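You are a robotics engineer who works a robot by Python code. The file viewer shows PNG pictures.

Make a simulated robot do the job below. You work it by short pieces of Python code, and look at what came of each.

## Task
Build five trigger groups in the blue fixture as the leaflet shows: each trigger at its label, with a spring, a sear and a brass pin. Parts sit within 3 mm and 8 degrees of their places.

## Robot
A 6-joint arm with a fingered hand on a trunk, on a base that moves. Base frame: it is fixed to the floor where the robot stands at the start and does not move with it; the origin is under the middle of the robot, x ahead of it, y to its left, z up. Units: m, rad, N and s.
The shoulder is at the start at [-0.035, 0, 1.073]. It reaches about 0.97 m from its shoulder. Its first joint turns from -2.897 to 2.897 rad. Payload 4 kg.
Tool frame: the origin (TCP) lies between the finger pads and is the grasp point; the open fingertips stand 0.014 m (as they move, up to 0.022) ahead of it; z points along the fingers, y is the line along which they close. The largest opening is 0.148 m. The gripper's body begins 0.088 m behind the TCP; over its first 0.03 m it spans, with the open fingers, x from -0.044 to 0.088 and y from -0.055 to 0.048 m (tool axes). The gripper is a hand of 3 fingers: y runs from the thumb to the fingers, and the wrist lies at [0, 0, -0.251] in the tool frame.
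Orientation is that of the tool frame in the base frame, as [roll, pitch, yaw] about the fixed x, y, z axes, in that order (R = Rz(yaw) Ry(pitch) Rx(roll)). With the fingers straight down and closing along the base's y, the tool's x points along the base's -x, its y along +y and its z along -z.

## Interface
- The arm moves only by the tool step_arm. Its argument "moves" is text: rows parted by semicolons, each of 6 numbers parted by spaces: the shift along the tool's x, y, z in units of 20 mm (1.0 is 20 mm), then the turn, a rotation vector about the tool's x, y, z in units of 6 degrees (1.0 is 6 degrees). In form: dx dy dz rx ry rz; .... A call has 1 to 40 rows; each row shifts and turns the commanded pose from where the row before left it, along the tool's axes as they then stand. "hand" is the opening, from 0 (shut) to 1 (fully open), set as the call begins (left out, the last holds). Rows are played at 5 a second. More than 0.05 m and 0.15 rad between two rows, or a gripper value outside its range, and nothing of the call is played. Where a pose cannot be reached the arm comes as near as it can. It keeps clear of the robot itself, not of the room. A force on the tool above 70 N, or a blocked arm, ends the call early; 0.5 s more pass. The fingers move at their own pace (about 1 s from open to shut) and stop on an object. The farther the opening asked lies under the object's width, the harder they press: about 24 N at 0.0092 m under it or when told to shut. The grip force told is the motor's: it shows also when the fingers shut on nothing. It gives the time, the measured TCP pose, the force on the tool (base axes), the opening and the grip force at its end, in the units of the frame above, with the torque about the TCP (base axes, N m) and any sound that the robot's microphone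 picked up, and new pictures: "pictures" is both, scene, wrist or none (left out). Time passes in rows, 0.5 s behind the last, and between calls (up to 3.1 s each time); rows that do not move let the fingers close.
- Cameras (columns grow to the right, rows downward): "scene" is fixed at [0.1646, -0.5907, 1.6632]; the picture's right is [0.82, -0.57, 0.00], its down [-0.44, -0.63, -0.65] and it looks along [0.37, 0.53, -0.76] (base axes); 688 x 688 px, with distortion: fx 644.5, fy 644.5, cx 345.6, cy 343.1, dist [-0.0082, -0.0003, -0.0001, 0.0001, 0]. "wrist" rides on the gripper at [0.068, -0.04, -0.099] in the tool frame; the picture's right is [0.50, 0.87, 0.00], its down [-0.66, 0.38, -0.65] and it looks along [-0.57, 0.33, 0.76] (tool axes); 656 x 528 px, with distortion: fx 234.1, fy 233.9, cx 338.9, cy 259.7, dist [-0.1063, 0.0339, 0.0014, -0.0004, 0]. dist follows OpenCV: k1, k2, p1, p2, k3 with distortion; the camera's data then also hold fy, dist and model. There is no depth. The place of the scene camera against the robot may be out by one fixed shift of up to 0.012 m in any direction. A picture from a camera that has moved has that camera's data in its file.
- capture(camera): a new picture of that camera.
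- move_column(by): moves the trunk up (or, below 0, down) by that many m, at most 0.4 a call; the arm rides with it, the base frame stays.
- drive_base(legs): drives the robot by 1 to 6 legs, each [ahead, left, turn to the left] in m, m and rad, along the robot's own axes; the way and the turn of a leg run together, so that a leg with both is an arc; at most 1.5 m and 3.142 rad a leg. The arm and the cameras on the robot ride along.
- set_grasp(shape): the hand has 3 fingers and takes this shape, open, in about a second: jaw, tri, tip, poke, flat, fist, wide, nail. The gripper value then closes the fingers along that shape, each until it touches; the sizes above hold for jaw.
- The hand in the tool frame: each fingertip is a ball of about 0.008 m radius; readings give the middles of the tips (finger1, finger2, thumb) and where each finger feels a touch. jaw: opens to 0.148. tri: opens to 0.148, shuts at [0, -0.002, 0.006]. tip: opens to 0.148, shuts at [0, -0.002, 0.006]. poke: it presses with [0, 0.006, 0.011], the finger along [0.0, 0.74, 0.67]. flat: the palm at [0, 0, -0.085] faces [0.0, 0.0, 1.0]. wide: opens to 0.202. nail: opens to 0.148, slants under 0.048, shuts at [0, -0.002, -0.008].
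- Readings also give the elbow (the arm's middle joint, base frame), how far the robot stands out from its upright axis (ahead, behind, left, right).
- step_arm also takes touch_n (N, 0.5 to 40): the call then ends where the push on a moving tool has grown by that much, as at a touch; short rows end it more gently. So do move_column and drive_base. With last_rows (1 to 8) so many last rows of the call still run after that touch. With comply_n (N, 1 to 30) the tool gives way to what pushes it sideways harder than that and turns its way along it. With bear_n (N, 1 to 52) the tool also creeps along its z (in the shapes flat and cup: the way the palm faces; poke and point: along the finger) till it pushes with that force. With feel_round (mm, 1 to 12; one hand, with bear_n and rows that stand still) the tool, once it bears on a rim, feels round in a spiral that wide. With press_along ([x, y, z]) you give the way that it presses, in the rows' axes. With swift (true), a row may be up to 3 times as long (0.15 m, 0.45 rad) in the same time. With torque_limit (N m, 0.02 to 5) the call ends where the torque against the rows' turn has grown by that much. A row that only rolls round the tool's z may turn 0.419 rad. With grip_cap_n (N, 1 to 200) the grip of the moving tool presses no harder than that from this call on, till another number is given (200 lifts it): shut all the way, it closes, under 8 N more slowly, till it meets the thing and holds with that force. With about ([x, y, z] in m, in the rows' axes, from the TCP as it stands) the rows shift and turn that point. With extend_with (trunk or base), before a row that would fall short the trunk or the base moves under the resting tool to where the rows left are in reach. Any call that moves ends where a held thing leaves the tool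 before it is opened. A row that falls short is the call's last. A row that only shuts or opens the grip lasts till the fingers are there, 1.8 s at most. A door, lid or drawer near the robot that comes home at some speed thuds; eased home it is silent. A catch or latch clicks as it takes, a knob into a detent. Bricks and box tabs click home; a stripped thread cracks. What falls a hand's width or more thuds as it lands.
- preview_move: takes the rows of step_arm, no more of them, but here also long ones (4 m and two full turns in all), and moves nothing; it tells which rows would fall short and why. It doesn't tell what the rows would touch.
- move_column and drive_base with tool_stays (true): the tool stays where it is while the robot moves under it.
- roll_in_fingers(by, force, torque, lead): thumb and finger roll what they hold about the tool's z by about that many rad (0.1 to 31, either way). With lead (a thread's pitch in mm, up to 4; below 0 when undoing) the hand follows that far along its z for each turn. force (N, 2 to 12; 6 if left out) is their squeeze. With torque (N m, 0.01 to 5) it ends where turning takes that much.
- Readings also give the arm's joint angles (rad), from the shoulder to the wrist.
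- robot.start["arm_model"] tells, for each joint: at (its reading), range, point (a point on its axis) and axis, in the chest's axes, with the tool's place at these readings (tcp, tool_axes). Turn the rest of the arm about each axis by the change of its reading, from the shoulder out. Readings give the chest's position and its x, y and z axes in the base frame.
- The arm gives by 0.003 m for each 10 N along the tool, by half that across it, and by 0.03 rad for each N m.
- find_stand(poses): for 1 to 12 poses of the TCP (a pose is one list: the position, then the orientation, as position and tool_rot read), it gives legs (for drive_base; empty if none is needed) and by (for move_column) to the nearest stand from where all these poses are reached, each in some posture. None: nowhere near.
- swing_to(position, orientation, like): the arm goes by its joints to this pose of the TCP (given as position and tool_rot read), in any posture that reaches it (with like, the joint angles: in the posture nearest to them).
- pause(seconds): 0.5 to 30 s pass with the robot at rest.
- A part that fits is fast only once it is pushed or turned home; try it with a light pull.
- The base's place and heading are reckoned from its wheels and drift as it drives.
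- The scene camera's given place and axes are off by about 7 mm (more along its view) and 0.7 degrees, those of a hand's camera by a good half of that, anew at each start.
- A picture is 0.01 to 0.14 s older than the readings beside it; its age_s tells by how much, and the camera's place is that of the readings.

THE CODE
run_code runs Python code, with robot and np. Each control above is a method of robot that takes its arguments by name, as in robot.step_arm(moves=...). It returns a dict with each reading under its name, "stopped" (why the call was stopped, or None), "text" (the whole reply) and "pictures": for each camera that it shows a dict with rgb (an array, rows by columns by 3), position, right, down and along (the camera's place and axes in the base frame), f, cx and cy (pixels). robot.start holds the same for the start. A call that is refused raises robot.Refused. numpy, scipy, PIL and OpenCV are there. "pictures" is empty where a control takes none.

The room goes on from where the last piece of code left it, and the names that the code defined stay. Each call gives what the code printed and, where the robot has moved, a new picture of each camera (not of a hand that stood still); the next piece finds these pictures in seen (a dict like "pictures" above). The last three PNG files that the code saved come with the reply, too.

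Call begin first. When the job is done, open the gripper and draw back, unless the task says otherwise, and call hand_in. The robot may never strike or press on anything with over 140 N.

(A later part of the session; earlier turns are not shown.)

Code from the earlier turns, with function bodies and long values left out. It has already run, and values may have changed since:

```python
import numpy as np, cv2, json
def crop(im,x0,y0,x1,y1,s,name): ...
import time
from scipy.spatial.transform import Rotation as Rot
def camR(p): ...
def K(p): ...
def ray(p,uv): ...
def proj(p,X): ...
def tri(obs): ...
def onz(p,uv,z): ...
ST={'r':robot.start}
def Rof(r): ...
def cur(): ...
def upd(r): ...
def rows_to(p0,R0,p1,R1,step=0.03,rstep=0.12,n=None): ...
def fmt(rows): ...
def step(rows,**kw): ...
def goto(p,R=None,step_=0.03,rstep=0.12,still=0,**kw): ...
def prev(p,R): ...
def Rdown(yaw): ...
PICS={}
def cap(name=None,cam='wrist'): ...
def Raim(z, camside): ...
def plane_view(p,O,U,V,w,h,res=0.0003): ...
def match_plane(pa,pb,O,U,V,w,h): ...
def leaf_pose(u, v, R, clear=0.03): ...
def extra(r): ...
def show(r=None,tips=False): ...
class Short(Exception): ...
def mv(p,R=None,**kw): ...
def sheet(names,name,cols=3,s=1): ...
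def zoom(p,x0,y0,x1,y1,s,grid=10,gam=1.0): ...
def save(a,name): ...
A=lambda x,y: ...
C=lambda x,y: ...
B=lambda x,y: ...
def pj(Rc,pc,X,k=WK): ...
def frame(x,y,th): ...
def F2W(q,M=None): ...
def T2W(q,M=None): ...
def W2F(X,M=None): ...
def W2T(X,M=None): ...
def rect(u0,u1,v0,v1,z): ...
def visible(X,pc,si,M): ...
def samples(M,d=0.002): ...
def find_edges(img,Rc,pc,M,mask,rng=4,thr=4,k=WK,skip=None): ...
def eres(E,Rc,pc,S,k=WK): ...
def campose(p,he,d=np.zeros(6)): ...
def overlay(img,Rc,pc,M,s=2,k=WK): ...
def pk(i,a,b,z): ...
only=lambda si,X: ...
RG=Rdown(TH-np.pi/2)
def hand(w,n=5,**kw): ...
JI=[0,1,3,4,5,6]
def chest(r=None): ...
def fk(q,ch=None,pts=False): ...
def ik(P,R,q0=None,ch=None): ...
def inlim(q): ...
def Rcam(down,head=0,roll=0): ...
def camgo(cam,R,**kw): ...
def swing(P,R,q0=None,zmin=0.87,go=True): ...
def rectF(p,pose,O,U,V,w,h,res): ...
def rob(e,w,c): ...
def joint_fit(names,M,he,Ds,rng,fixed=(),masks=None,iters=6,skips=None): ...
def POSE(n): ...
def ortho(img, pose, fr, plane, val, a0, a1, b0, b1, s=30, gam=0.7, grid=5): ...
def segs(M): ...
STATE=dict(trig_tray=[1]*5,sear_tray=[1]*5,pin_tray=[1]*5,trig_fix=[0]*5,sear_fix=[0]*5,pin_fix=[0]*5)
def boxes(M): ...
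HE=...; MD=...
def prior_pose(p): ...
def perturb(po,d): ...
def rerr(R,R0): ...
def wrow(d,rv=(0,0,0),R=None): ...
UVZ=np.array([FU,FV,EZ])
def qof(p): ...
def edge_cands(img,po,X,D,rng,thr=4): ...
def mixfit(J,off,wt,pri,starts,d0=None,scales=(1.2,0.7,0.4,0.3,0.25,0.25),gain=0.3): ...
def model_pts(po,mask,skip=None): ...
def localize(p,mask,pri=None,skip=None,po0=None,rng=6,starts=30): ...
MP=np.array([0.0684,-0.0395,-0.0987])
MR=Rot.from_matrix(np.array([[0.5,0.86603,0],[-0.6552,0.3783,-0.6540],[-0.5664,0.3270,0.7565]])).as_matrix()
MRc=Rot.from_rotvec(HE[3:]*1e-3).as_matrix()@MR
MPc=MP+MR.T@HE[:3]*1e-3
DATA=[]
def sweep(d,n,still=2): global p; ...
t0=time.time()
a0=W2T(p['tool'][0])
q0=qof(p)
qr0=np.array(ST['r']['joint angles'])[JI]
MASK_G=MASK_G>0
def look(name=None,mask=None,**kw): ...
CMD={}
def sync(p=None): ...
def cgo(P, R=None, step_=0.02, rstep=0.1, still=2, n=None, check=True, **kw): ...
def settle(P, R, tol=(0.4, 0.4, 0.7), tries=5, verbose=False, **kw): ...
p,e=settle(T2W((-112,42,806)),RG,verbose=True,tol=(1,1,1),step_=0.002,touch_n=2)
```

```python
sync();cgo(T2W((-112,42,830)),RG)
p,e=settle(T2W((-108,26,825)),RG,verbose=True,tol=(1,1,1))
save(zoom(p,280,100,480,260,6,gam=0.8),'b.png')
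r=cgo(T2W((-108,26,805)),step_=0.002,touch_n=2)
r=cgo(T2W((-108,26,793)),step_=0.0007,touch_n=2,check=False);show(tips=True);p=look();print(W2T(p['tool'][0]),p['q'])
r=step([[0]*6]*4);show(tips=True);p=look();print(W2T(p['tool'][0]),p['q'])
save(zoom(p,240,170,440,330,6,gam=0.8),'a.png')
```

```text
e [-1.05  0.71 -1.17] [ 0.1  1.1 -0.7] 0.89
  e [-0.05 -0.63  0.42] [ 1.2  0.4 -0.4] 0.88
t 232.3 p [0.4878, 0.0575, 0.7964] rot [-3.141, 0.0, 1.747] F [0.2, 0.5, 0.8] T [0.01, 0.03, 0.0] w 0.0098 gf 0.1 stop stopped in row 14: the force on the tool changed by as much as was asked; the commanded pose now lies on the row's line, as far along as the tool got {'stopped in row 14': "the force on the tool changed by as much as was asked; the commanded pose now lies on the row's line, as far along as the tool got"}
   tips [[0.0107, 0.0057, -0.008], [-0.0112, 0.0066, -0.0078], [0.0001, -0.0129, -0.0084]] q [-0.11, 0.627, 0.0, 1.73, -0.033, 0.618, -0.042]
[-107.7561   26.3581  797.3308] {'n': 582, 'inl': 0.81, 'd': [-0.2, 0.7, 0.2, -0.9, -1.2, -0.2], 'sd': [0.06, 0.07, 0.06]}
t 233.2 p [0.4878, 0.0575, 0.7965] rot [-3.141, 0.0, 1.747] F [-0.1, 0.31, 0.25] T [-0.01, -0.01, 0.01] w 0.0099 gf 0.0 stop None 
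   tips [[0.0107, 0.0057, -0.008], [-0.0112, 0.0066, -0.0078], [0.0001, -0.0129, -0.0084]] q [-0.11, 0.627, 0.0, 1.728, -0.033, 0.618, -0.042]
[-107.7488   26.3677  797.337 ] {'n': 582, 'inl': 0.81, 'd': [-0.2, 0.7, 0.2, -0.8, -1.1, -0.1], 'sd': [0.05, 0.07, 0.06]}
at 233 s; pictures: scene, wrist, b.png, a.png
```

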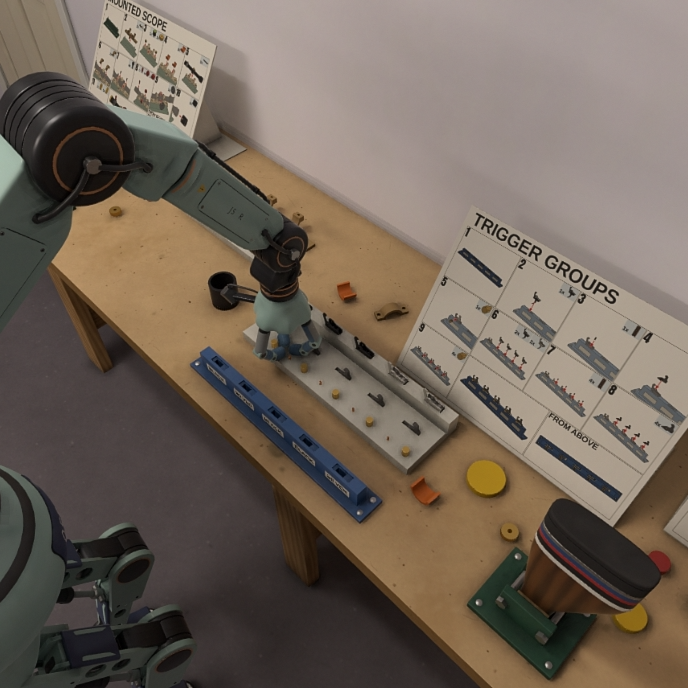

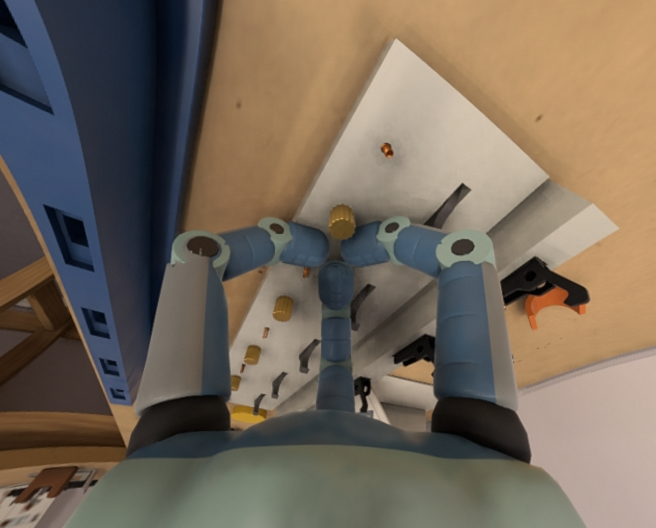

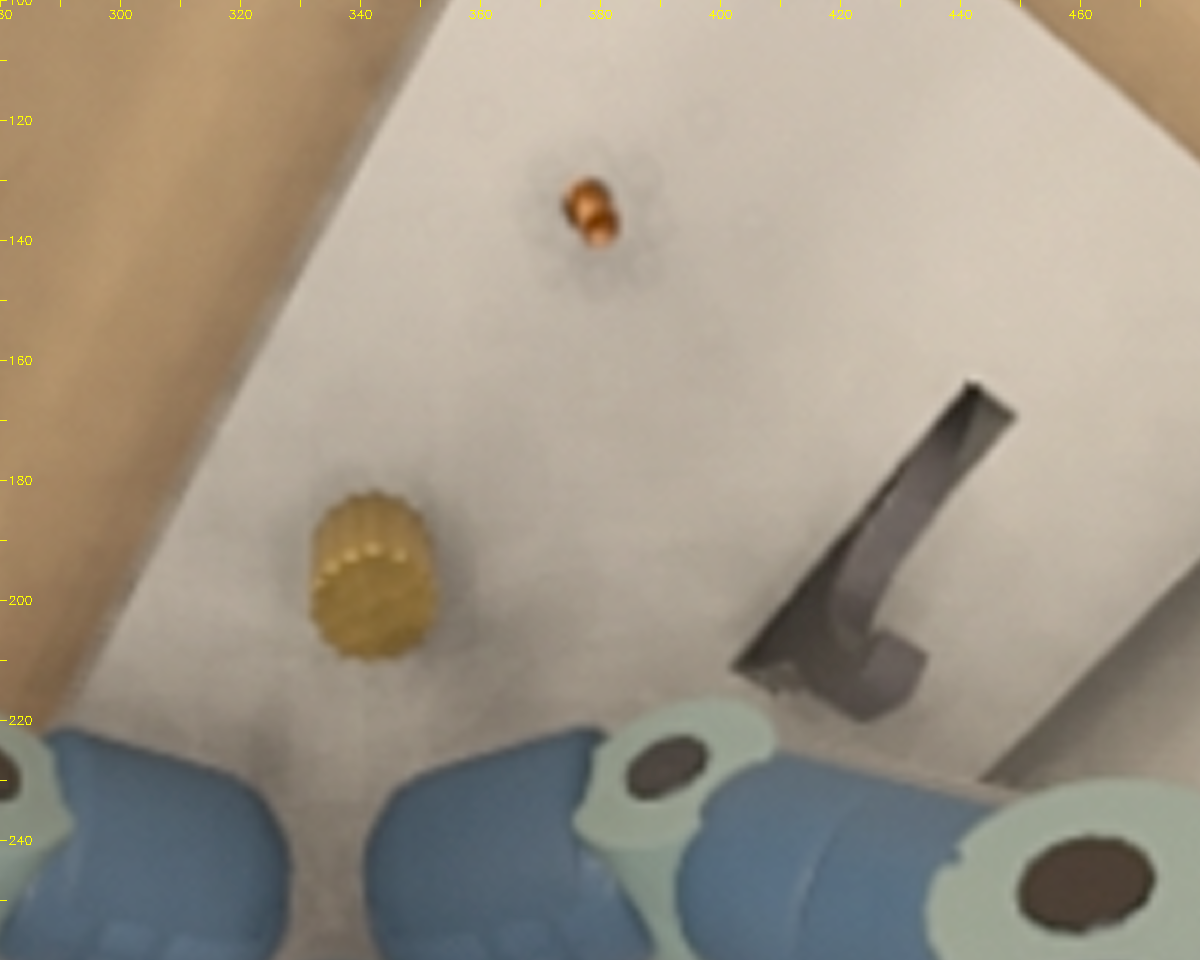

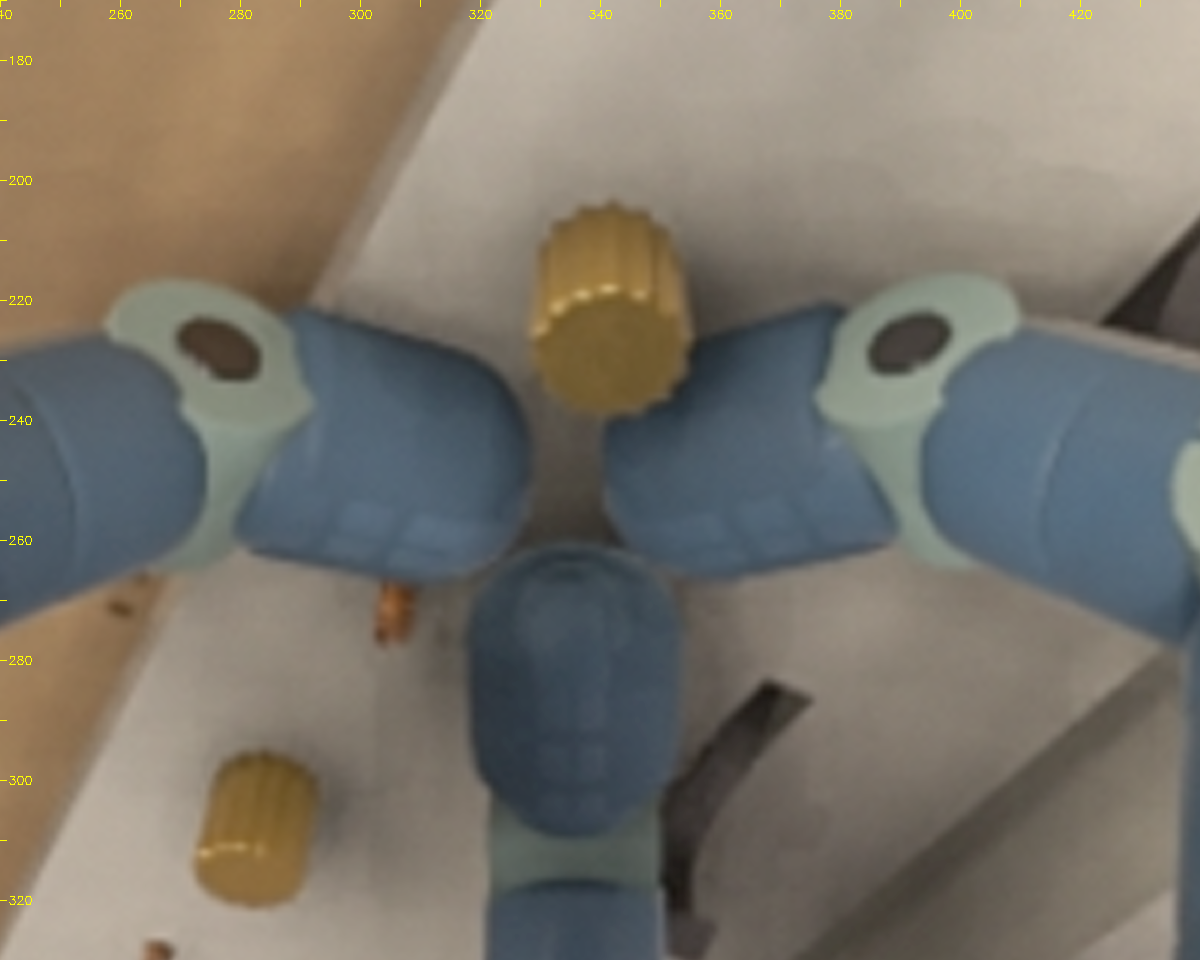

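```python
sync();cgo(T2W((-108,26,830)),RG,step_=0.005);cgo(T2W((-125,70,865)),RG)
hand(0.23,5)
def tc(i): return (i-2)*MD['tp']
def fc(i): return (i-2)*MD['pitch']
G=np.array([tc(0)+3.2,112.6,817.8])
p,e=settle(T2W(G+[0,0,38]),RG,verbose=True,tol=(0.7,0.7,1.5));show(tips=True)
a=zoom(p,240,150,440,330,5,gam=0.7)
p,e=settle(T2W(G+[0,0,14]),RG,verbose=True,tol=(0.7,0.7,1.5),step_=0.003,touch_n=2);show(tips=True)
save(np.hstack([a,zoom(p,240,150,440,330,5,gam=0.7)]),'a.png')
```

```text
e [-0.07 -0.93  0.31] [ 1.2 -0.1 -0.3] 0.85
  e [-0.56 -0.28  0.1 ] [ 1.8 -0.  -0.1] 0.84
t 239.8 p [0.5646, 0.1132, 0.8555] rot [-3.141, 0.0, 1.747] F [0.54, -0.39, 0.13] T [0.05, 0.01, -0.01] w 0.0334 gf 0.0 stop None 
   tips [[0.0224, 0.0118, -0.0083], [-0.022, 0.0128, -0.0083], [0.0001, -0.0252, -0.0082]] q [-0.192, 0.705, 0.0, 1.346, -0.042, 0.925, 0.037]
  e [ 0.45 -0.44  0.53] [ 1.4  0.7 -0.7] 0.76
t 242.2 p [0.565, 0.1125, 0.8323] rot [-3.141, 0.0, 1.747] F [-0.09, 0.04, 0.29] T [-0.02, -0.02, 0.02] w 0.0334 gf 0.1 stop None 
   tips [[0.0224, 0.0118, -0.0083], [-0.022, 0.0128, -0.0083], [0.0001, -0.0252, -0.0082]] q [-0.188, 0.742, 0.0, 1.351, -0.042, 0.883, 0.037]
at 242 s; pictures: scene, wrist, a.png
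```

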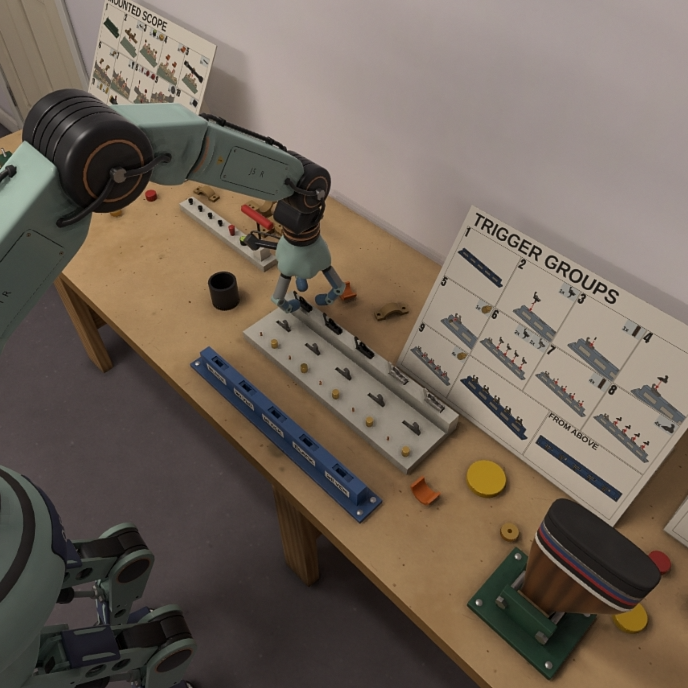

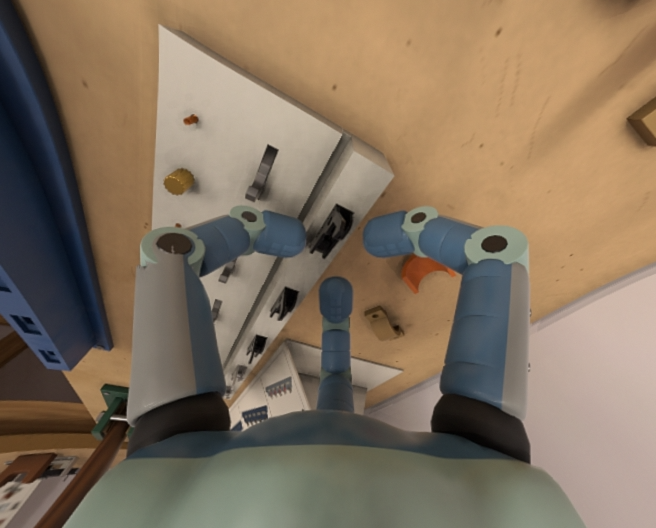

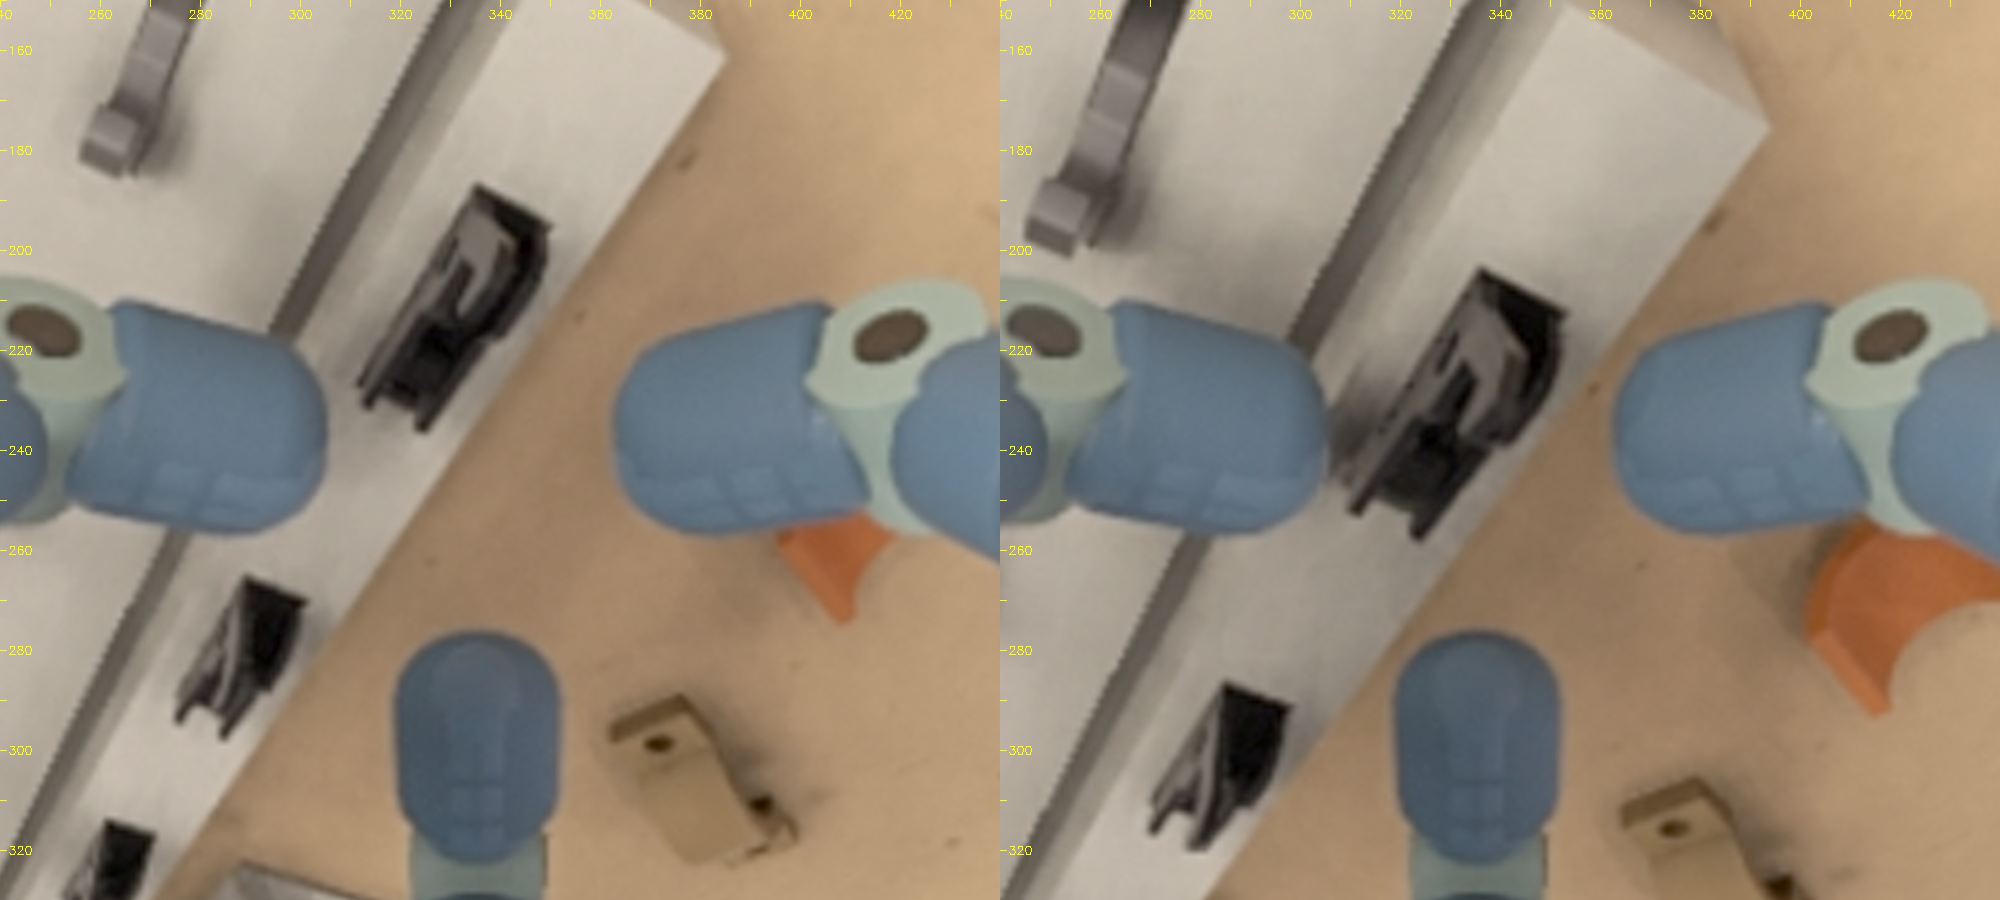

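```python
def tpx(X): return pj(MRc,MPc,np.atleast_2d(np.array(X,float)))
def drawtips(a,x0,y0,s,r=None):
    r=r or ST['r']
    for t in r['fingertips']:
        c=(tpx(t)[0]-[x0,y0])*s;d=(MRc@(np.array(t)-MPc))[2];cv2.circle(a,(int(c[0]),int(c[1])),int(234*0.009/d*s),(255,255,0),1)
    for t in r.get('touch') or []:
        if t is not None: c=(tpx(t)[0]-[x0,y0])*s;cv2.circle(a,(int(c[0]),int(c[1])),3,(255,0,0),-1)
    return a
def hz(p,gam=0.7,s=6,tips=True):
    a=zoom(p,275,170,395,310,s,gam=gam);return drawtips(a,275,170,s,p['r']) if tips else a
p,e=settle(T2W(G+[0,0,2]),RG,verbose=True,tol=(0.5,0.5,1.0),step_=0.002,touch_n=2)
r=cgo(T2W(G+[0,0,-0.5]),step_=0.0007,touch_n=1.5,check=False);show(tips=True);p=look('g0');print(W2T(p['tool'][0]),p['q'])
save(hz(p),'a.png')
```

```text
e [ 0.45 -0.42 -0.44] [ 0.9  0.8 -0.9] 0.68
t 245.6 p [0.5648, 0.1119, 0.8186] rot [3.141, 0.0, 1.747] F [0.1, -0.06, 0.75] T [-0.02, -0.04, -0.02] w 0.0334 gf 0.0 stop None {'touch': [[0.0189, 0.0066, 0.0001], [-0.0185, 0.0067, 0.0001], None]}
   tips [[0.0224, 0.0118, -0.0083], [-0.0215, 0.0133, -0.0082], [0.0001, -0.0252, -0.0082]] q [-0.188, 0.766, 0.0, 1.349, -0.042, 0.859, 0.037]
[-147.9991  112.5754  817.3661] {'n': 382, 'inl': 0.64, 'd': [0.6, 0.9, 0.1, -0.6, -1.8, 0.5], 'sd': [0.09, 0.11, 0.24]}
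at 246 s; pictures: scene, wrist, a.png
```

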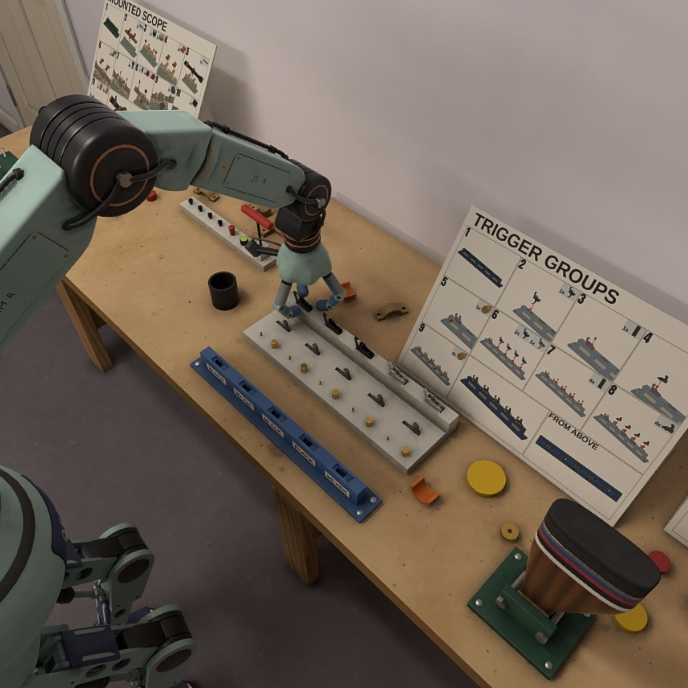

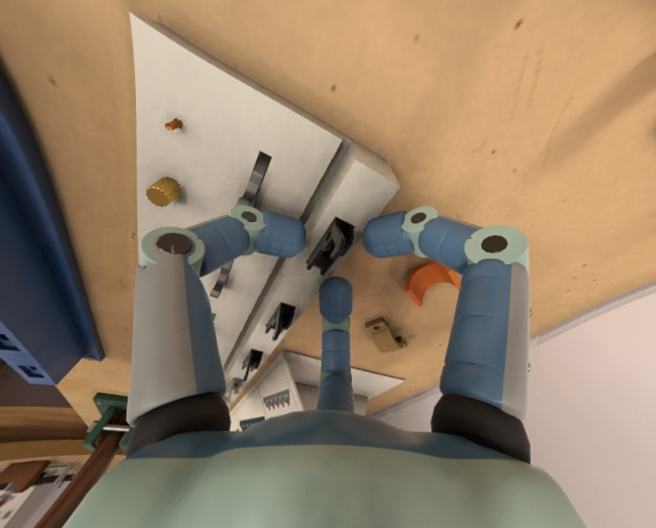

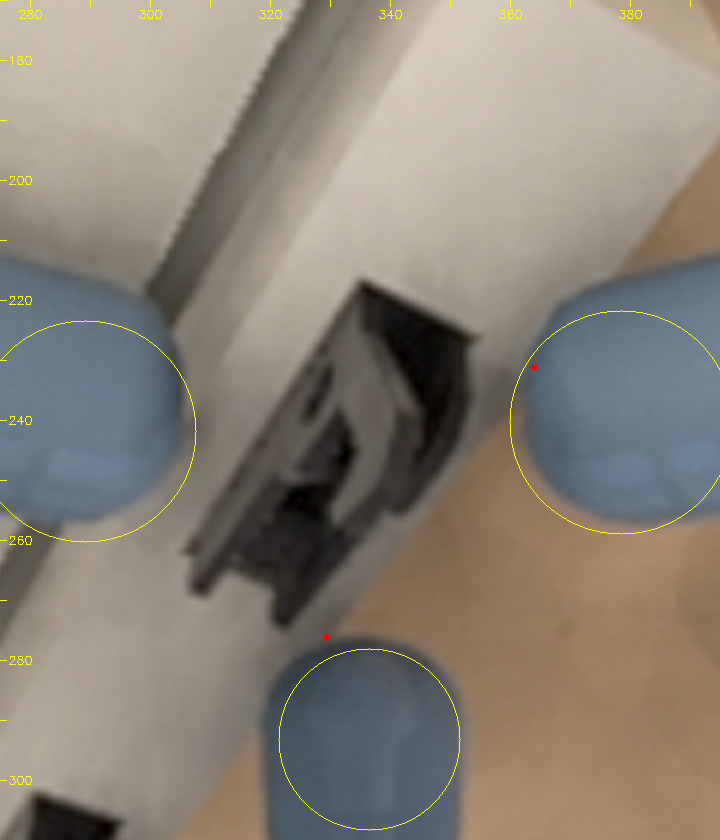

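```python
r=hand(0.0,10,grip_cap_n=6);show(tips=True);p=look('g1');print(W2T(p['tool'][0]),p['q'])
save(np.hstack([hz(PICS['g0']),hz(p)]),'a.png')
```

```text
t 248.1 p [0.5679, 0.1114, 0.8176] rot [3.141, 0.001, 1.747] F [1.42, -0.43, 1.47] T [0.03, -0.02, 0.0] w 0.0092 gf 6.2 stop None {'touch': [None, None, [-0.0001, -0.0123, -0.0081]]}
   tips [[0.0058, 0.0047, -0.0078], [-0.0064, 0.0052, -0.0083], [0.0003, -0.0178, -0.0095]] q [-0.187, 0.768, 0.0, 1.344, -0.044, 0.86, 0.037]
[-147.7929  113.9874  817.3448] {'n': 372, 'inl': 0.74, 'd': [-0.5, 0.4, 0.5, 0.1, 0.2, -0.3], 'sd': [0.08, 0.11, 0.23]}
at 248 s; pictures: scene, wrist, a.png
```

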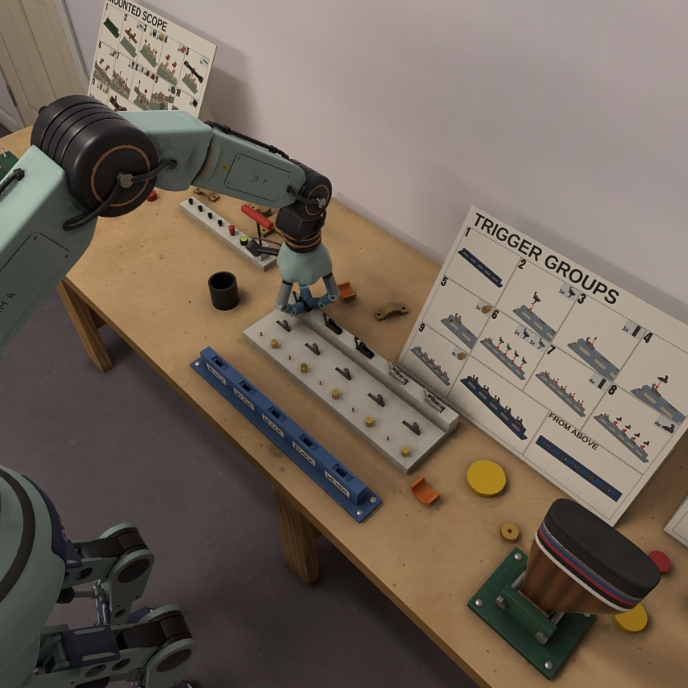

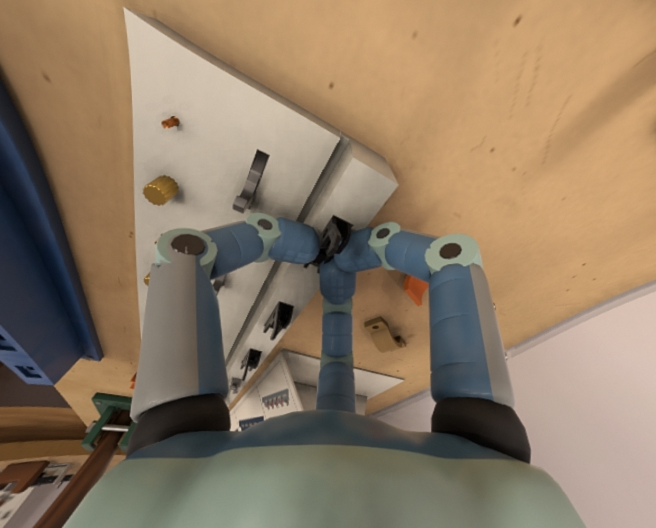

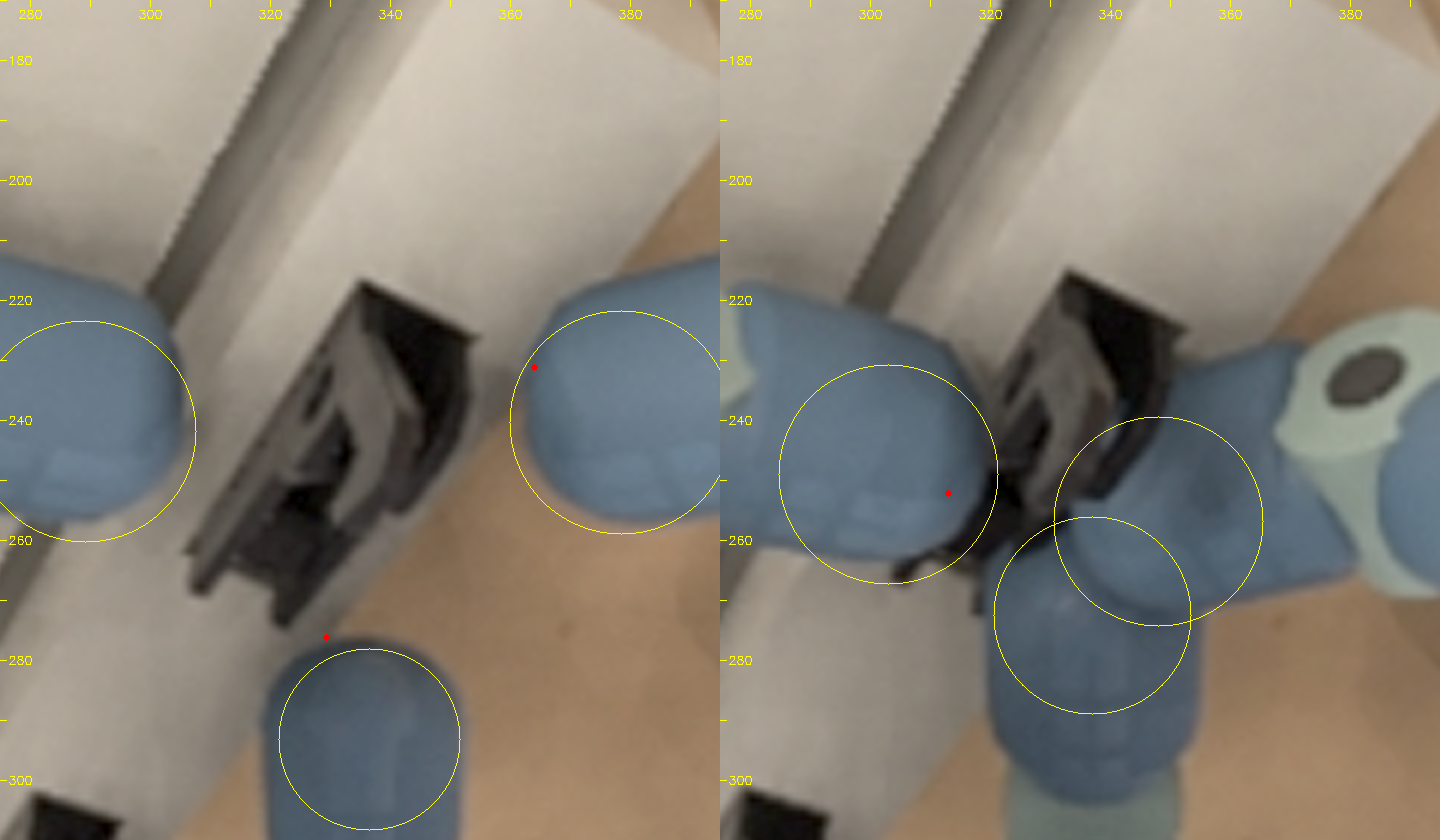

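```python
cgo(T2W((G[0]+0.6,114.0,818.3)),still=4);show(tips=True);p=look('g2');print(W2T(p['tool'][0]))
cgo(T2W((G[0]+0.6,114.0,823)),step_=0.001,still=4);show(tips=True);p=look('g3');print(W2T(p['tool'][0]))
save(np.hstack([hz(PICS[n],tips=False,gam=0.55,s=5) for n in ('g1','g2','g3')]),'a.png')
```

```text
t 249.2 p [0.5682, 0.1115, 0.8179] rot [3.141, 0.0, 1.747] F [1.71, 0.35, 0.69] T [-0.01, -0.02, 0.01] w 0.0088 gf 5.7 stop None {'touch': [None, None, [-0.0001, -0.0122, -0.0079]]}
   tips [[0.0058, 0.0047, -0.0078], [-0.0064, 0.0052, -0.0083], [0.0003, -0.0178, -0.0095]] q [-0.187, 0.77, 0.0, 1.34, -0.042, 0.864, 0.035]
[-147.8351  114.3615  817.6488]
t 251.1 p [0.5659, 0.1121, 0.8225] rot [3.141, 0.0, 1.747] F [2.29, 0.03, -0.55] T [-0.03, -0.03, 0.01] w 0.0085 gf 5.9 stop None {'touch': [None, None, [-0.0003, -0.0125, -0.0077]]}
   tips [[0.0058, 0.0047, -0.0078], [-0.0064, 0.0052, -0.0083], [0.0003, -0.0178, -0.0095]] q [-0.187, 0.761, 0.0, 1.344, -0.042, 0.869, 0.035]
[-147.7386  113.8904  822.3054]
at 251 s; pictures: scene, wrist, a.png
```

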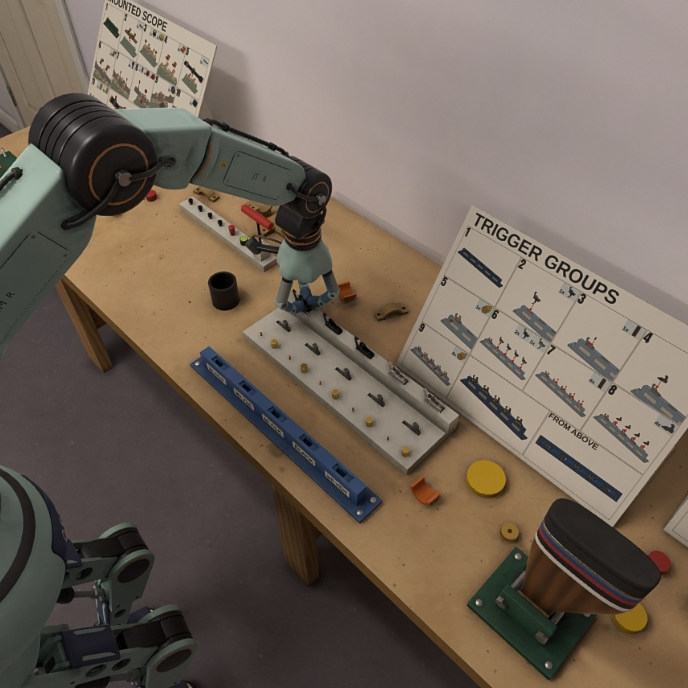

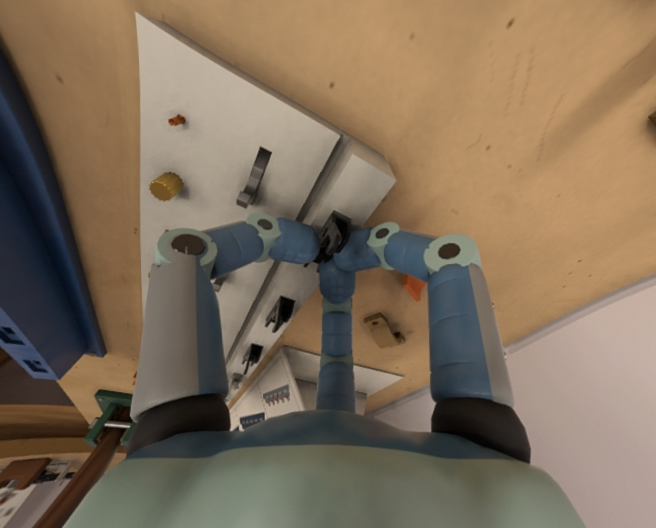

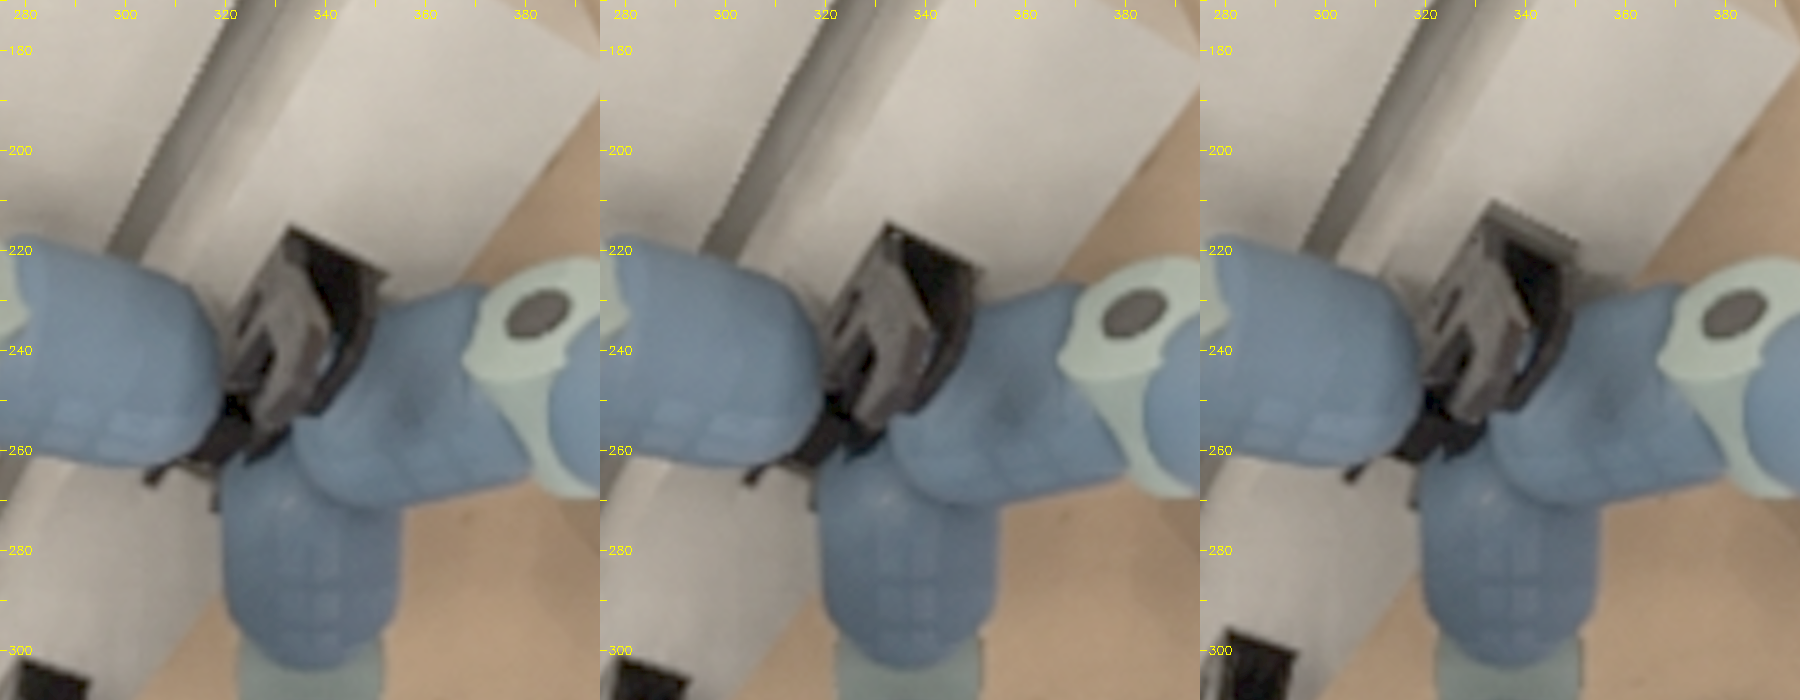

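```python
cgo(T2W((G[0]+0.6,115.2,825)),step_=0.001,still=4);show(tips=True)
for z in (831,838,846,856):
    cgo(T2W((G[0]+0.6,115.2,z)),step_=0.002,still=4);show(tips=True)
    if z==838: look('g4')
STATE['trig_tray'][0]=0
p=look('g5');print(W2T(p['tool'][0]))
save(np.hstack([hz(PICS[n],tips=False,gam=0.55,s=5) for n in ('g3','g4','g5')]),'a.png')
```

```text
t 252.6 p [0.5667, 0.1127, 0.8241] rot [3.141, 0.0, 1.747] F [0.17, -0.19, -0.07] T [-0.02, 0.0, -0.02] w 0.0085 gf 6.3 stop None {'touch': [None, None, [0.0, -0.0125, -0.0076]]}
   tips [[0.0058, 0.0047, -0.0078], [-0.0062, 0.0041, -0.0082], [0.0003, -0.0178, -0.0095]] q [-0.187, 0.761, 0.0, 1.339, -0.042, 0.876, 0.035]
t 254.3 p [0.5676, 0.112, 0.8303] rot [3.141, 0.0, 1.747] F [0.4, -0.12, -0.5] T [-0.01, 0.01, -0.02] w 0.0085 gf 6.6 stop None {'touch': [None, None, [0.0004, -0.0111, -0.0084]]}
   tips [[0.0057, 0.0037, -0.0077], [-0.0062, 0.0041, -0.0082], [0.0003, -0.0178, -0.0095]] q [-0.188, 0.752, 0.0, 1.335, -0.042, 0.887, 0.035]
t 256.0 p [0.568, 0.1122, 0.8383] rot [3.141, 0.0, 1.747] F [0.15, 0.16, -0.28] T [0.02, -0.01, 0.02] w 0.0085 gf 6.0 stop None {'touch': [None, None, [0.0, -0.0122, -0.0094]]}
   tips [[0.0057, 0.0037, -0.0077], [-0.0062, 0.0041, -0.0082], [0.0003, -0.0178, -0.0095]] q [-0.188, 0.74, 0.0, 1.333, -0.042, 0.901, 0.035]
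t 257.9 p [0.568, 0.1118, 0.8465] rot [-3.141, 0.0, 1.747] F [-0.22, 0.38, -0.54] T [0.01, 0.0, -0.02] w 0.0085 gf 5.7 stop None {'touch': [None, None, [-0.0008, -0.0119, -0.0082]]}
   tips [[0.0057, 0.0037, -0.0077], [-0.0062, 0.0041, -0.0082], [0.0003, -0.0178, -0.0095]] q [-0.188, 0.728, 0.0, 1.332, -0.04, 0.915, 0.033]
t 260.0 p [0.567, 0.1118, 0.8566] rot [3.141, 0.0, 1.747] F [-0.27, 0.04, -0.04] T [-0.01, 0.0, 0.01] w 0.0085 gf 6.0 stop None {'touch': [None, None, [0.0002, -0.0113, -0.0081]]}
   tips [[0.0057, 0.0037, -0.0077], [-0.0062, 0.0041, -0.0082], [0.0003, -0.0178, -0.0095]] q [-0.188, 0.712, 0.0, 1.33, -0.04, 0.934, 0.033]
[-147.315   115.5061  856.748 ]
at 260 s; pictures: scene, wrist, a.png
```

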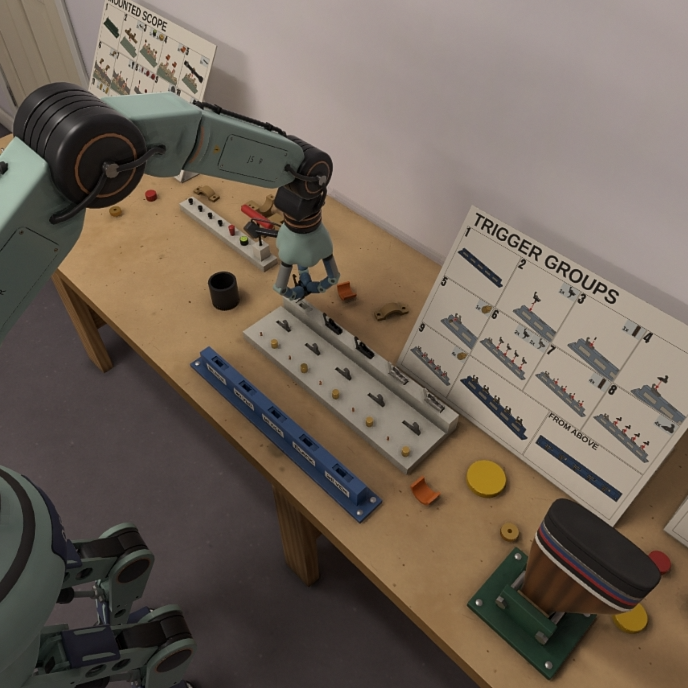

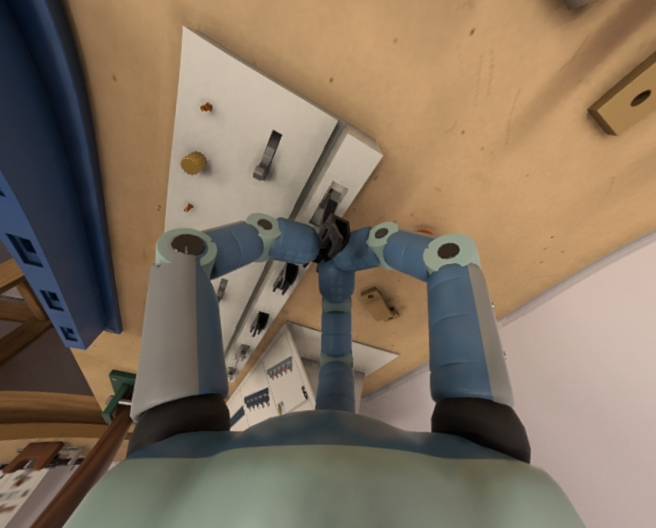

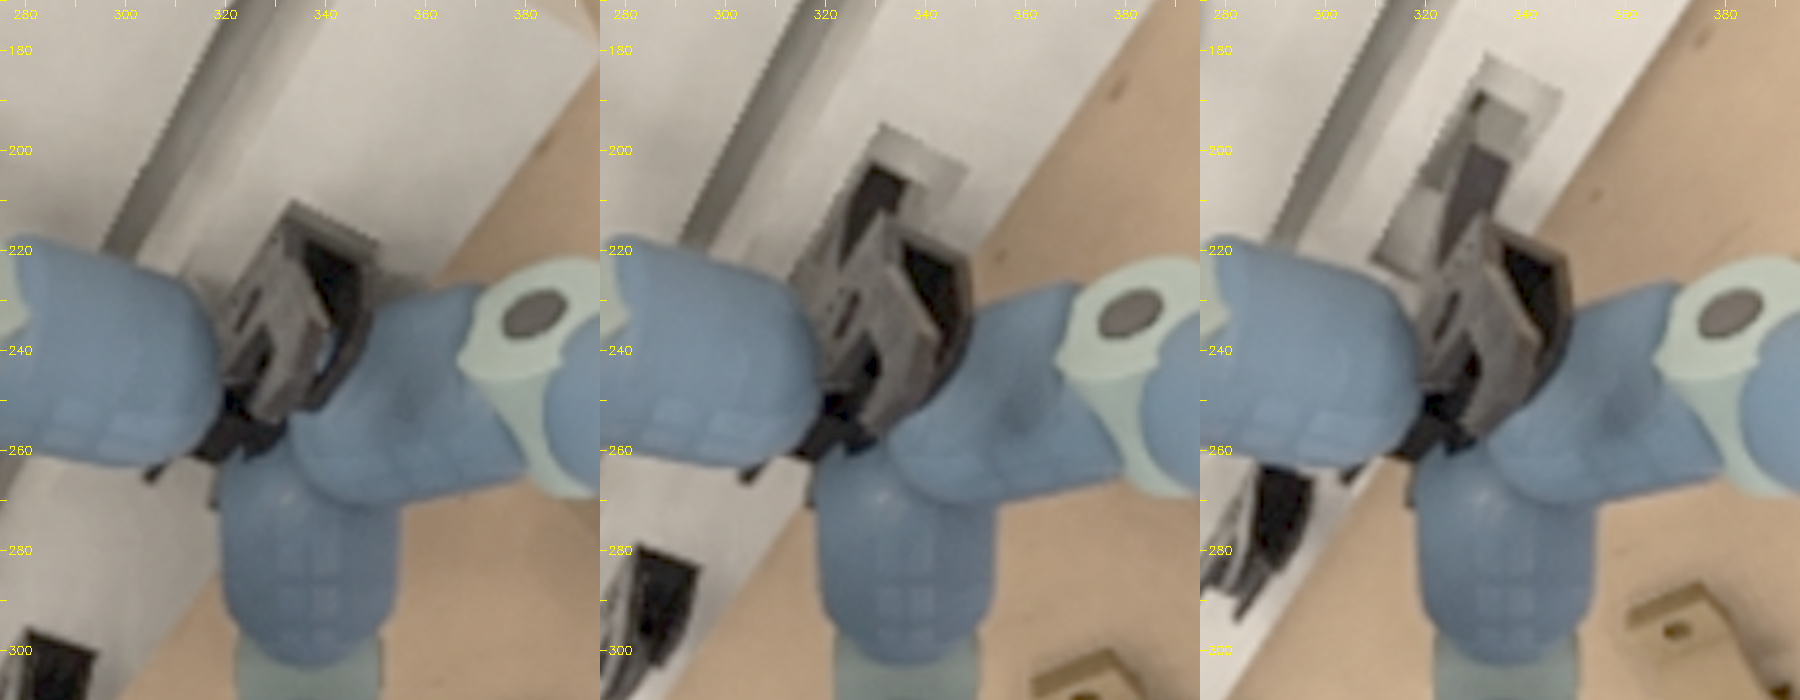

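```python
class Part:
    # extrusions: (polygon in u,z), v0, v1, use edges?   all mm
    def __init__(s,ex,ds=0.6):
        s.ex=[(np.array(p,float),a,b,e) for p,a,b,e in ex];s.ras=[]
        for p,a,b,e in s.ex:
            m=np.zeros((1000,1000),np.uint8);cv2.fillPoly(m,[np.round((p+50)*10).astype(np.int32)],1);s.ras.append(cv2.erode(m,np.ones((3,3)))>0)
        X=[];D=[]
        for p,a,b,e in s.ex:
            if not e: continue
            for i in range(len(p)):
                A_,B_,Z_=p[i],p[(i+1)%len(p)],p[i-1];L=np.linalg.norm(B_-A_);n=max(1,int(L/ds));d=(B_-A_)/L
                for v in (a,b):
                    for t in (np.arange(n)+0.5)/n: q=A_+t*(B_-A_);X.append((q[0],v,q[1]));D.append((d[0],0,d[1]))
                d0=(A_-Z_)/np.linalg.norm(A_-Z_)
                if d0@d<0.8:
                    n=max(1,int((b-a)/ds))
                    for t in (np.arange(n)+0.5)/n: X.append((A_[0],a+t*(b-a),A_[1]));D.append((0,1,0))
        s.X=np.array(X);s.D=np.array(D,float)
    def inside(s,Q):
        i=np.clip(np.round((Q[...,0]+50)*10).astype(int),0,999);j=np.clip(np.round((Q[...,2]+50)*10).astype(int),0,999);r=np.zeros(Q.shape[:-1],bool)
        for (p,a,b,e),m in zip(s.ex,s.ras): r|=m[j,i]&(Q[...,1]>a+0.08)&(Q[...,1]<b-0.08)
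        return r
    def vis(s,c):
        d=c-s.X;d/=np.linalg.norm(d,axis=1)[:,None];t=np.arange(0.4,45,0.3)
        return ~s.inside(s.X[:,None]+t[None,:,None]*d[:,None]).any(1)
REAR=[(-9.6,12.0),(-2.9,12.0),(1.0,8.0),(17.6,6.5),(19.1,4.8),(18.9,1.6),(16,-1.0),(8,-3)]
TRIG=Part([([(-13.2,-3),(-13.1,6.2),(-18.8,23.2),(-16.7,27.3),(-15.6,27.7),(-10.9,26.6),(-10.1,24.6),(-13.8,22.5),(-14.1,20.8),(-10.6,11.6)]+REAR,-5.1,-3.05,1),
           ([(-13.2,-3),(-13.1,9.5),(-11,12.0)]+REAR[1:],3.05,5.1,1),
           ([(-13.2,-3),(-13.2,-1),(8,-1),(8,-3)],-3.1,3.1,1)])
# a part's pose: (R,t): frame point(m) = R@(X/1000)+t
def seatT(i): return UVZ.T,T2W((tc(i),108,MD['sz']))
def seatF(i): return UVZ.T,F2W((fc(i)-1.1,0,MD['bz']))
def part_pts(part,pp,po,balls=(),zmin=None):
    R,t=pp;c=R.T@(po[1]-t)*1000;ok=part.vis(c);X=part.X@R.T/1000+t
    if zmin is not None: ok&=part.X[:,2]>zmin
    for b,rad in balls:
        d=po[1]-X;d/=np.linalg.norm(d,axis=1)[:,None];w=b-X;al=(w*d).sum(1);pe=np.sqrt(np.maximum((w*w).sum(1)-al**2,0))
        ok&=~((pe<rad)&(al+np.sqrt(np.maximum(rad**2-pe**2,0))>0))
    return part.X[ok],part.D[ok]
def ppert(pp,d,c=np.zeros(3)):
    R,t=pp;dR=Rot.from_rotvec(d[3:]*np.pi/180).as_matrix();return R@dR,t+R@(d[:3]+c-dR@c)/1000
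def fit_part(imgs,part,pp,pri,c=np.zeros(3),rng=6,starts=60,zmin=None,gam=0.6,thr=4):
    # imgs: list of (rgb,campose,balls)
    d=np.zeros(6);pri=np.array(pri,float);W=lambda q,X:X@q[0].T/1000+q[1]
    for r_,ns,scl in ((rng,starts,(1.2,0.8,0.5,0.4,0.3,0.3)),(3,10,(0.6,0.4,0.3,0.3)),(2,1,(0.3,0.3,0.3))):
        Js=[];offs=[];wts=[]
        for img,po,balls in imgs:
            q=ppert(pp,d,c);X,D=part_pts(part,q,po,balls,zmin)
            uv,nr,off,wt=edge_cands(255*(img/255.)**gam,po,W(q,X),D@q[0].T,r_,thr)
            Js.append(np.array([((pj(*po,W(ppert(pp,d+0.01*v,c),X))-uv)*nr).sum(1)/0.01 for v in np.eye(6)]).T);offs.append(off);wts.append(wt)
        sc,dd,H,e=mixfit(np.vstack(Js),np.vstack(offs),np.vstack(wts),pri,ns,d,scl,gain=0.2);d=d+dd
    return ppert(pp,d,c),dict(d=d.round(2),sd=np.sqrt(np.diag(np.linalg.inv(H))).round(2),sc=round(sc,1),n=len(e),inl=round(float((e<0.5).mean()),2))
def draw_part(img,po,part,pp,balls=(),s=9,half=38,gam=0.55,zmin=None,cen=None,col=(255,60,60)):
    X,D=part_pts(part,pp,po,balls,zmin);uv=pj(*po,X@pp[0].T/1000+pp[1]);c=np.round((uv.min(0)+uv.max(0))/2) if cen is None else np.array(cen)
    a=zoom(img,c[0]-half,c[1]-half,c[0]+half,c[1]+half,s,gam=gam)
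    for q in (uv-c+half)*s: cv2.circle(a,(int(round(q[0])),int(round(q[1]))),1,col,-1)
    return a
def tipballs(r,rad=0.0092): return [(np.array(t),rad) for t in r['fingertips']]
def to_tool(pp,tool): return tool[1].T@pp[0],tool[1].T@(pp[1]-tool[0])
def to_world(ph,tool): return tool[1]@ph[0],tool[1]@ph[1]+tool[0]
CT=(MRc,MPc);CC=np.array([3.,0,6])
g0=PICS['g0'];STATE['trig_tray'][0]=1
q0_,inf=fit_part([(g0['rgb'],g0['pose'],())],TRIG,seatT(0),[0.5,0.3,0.15,1,0.5,1],CC,zmin=0.5);print('seated',inf);STATE['trig_tray'][0]=0
ph0=to_tool(seatT(0),PICS['g2']['tool']);g5=PICS['g5']
ph,inf=fit_part([(g5['rgb'],CT,tipballs(g5['r']))],TRIG,ph0,[0.8,1,0.8,5,3,3],CC);print('hand',inf)
save(np.hstack([draw_part(g0['rgb'],g0['pose'],TRIG,seatT(0),zmin=0,s=8),draw_part(g5['rgb'],CT,TRIG,ph,tipballs(g5['r']),s=8),draw_part(PICS['s1']['rgb'],POSE('s1'),TRIG,seatT(0),zmin=0,half=50.67,s=6)[:608,:608]]),'a.png')
```

```text
seated {'d': array([-0.55, -0.08, -0.04, -0.17, -0.09, -0.4 ]), 'sd': array([0.21, 0.1 , 0.14, 0.48, 0.41, 0.41]), 'sc': np.float64(193.5), 'n': 413, 'inl': 0.59}
hand {'d': array([-0.41, -0.45, -0.2 , -2.14, -0.53, -0.66]), 'sd': array([0.36, 0.25, 0.64, 0.54, 0.58, 0.63]), 'sc': np.float64(172.4), 'n': 382, 'inl': 0.6}
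at 260 s; pictures: a.png
```

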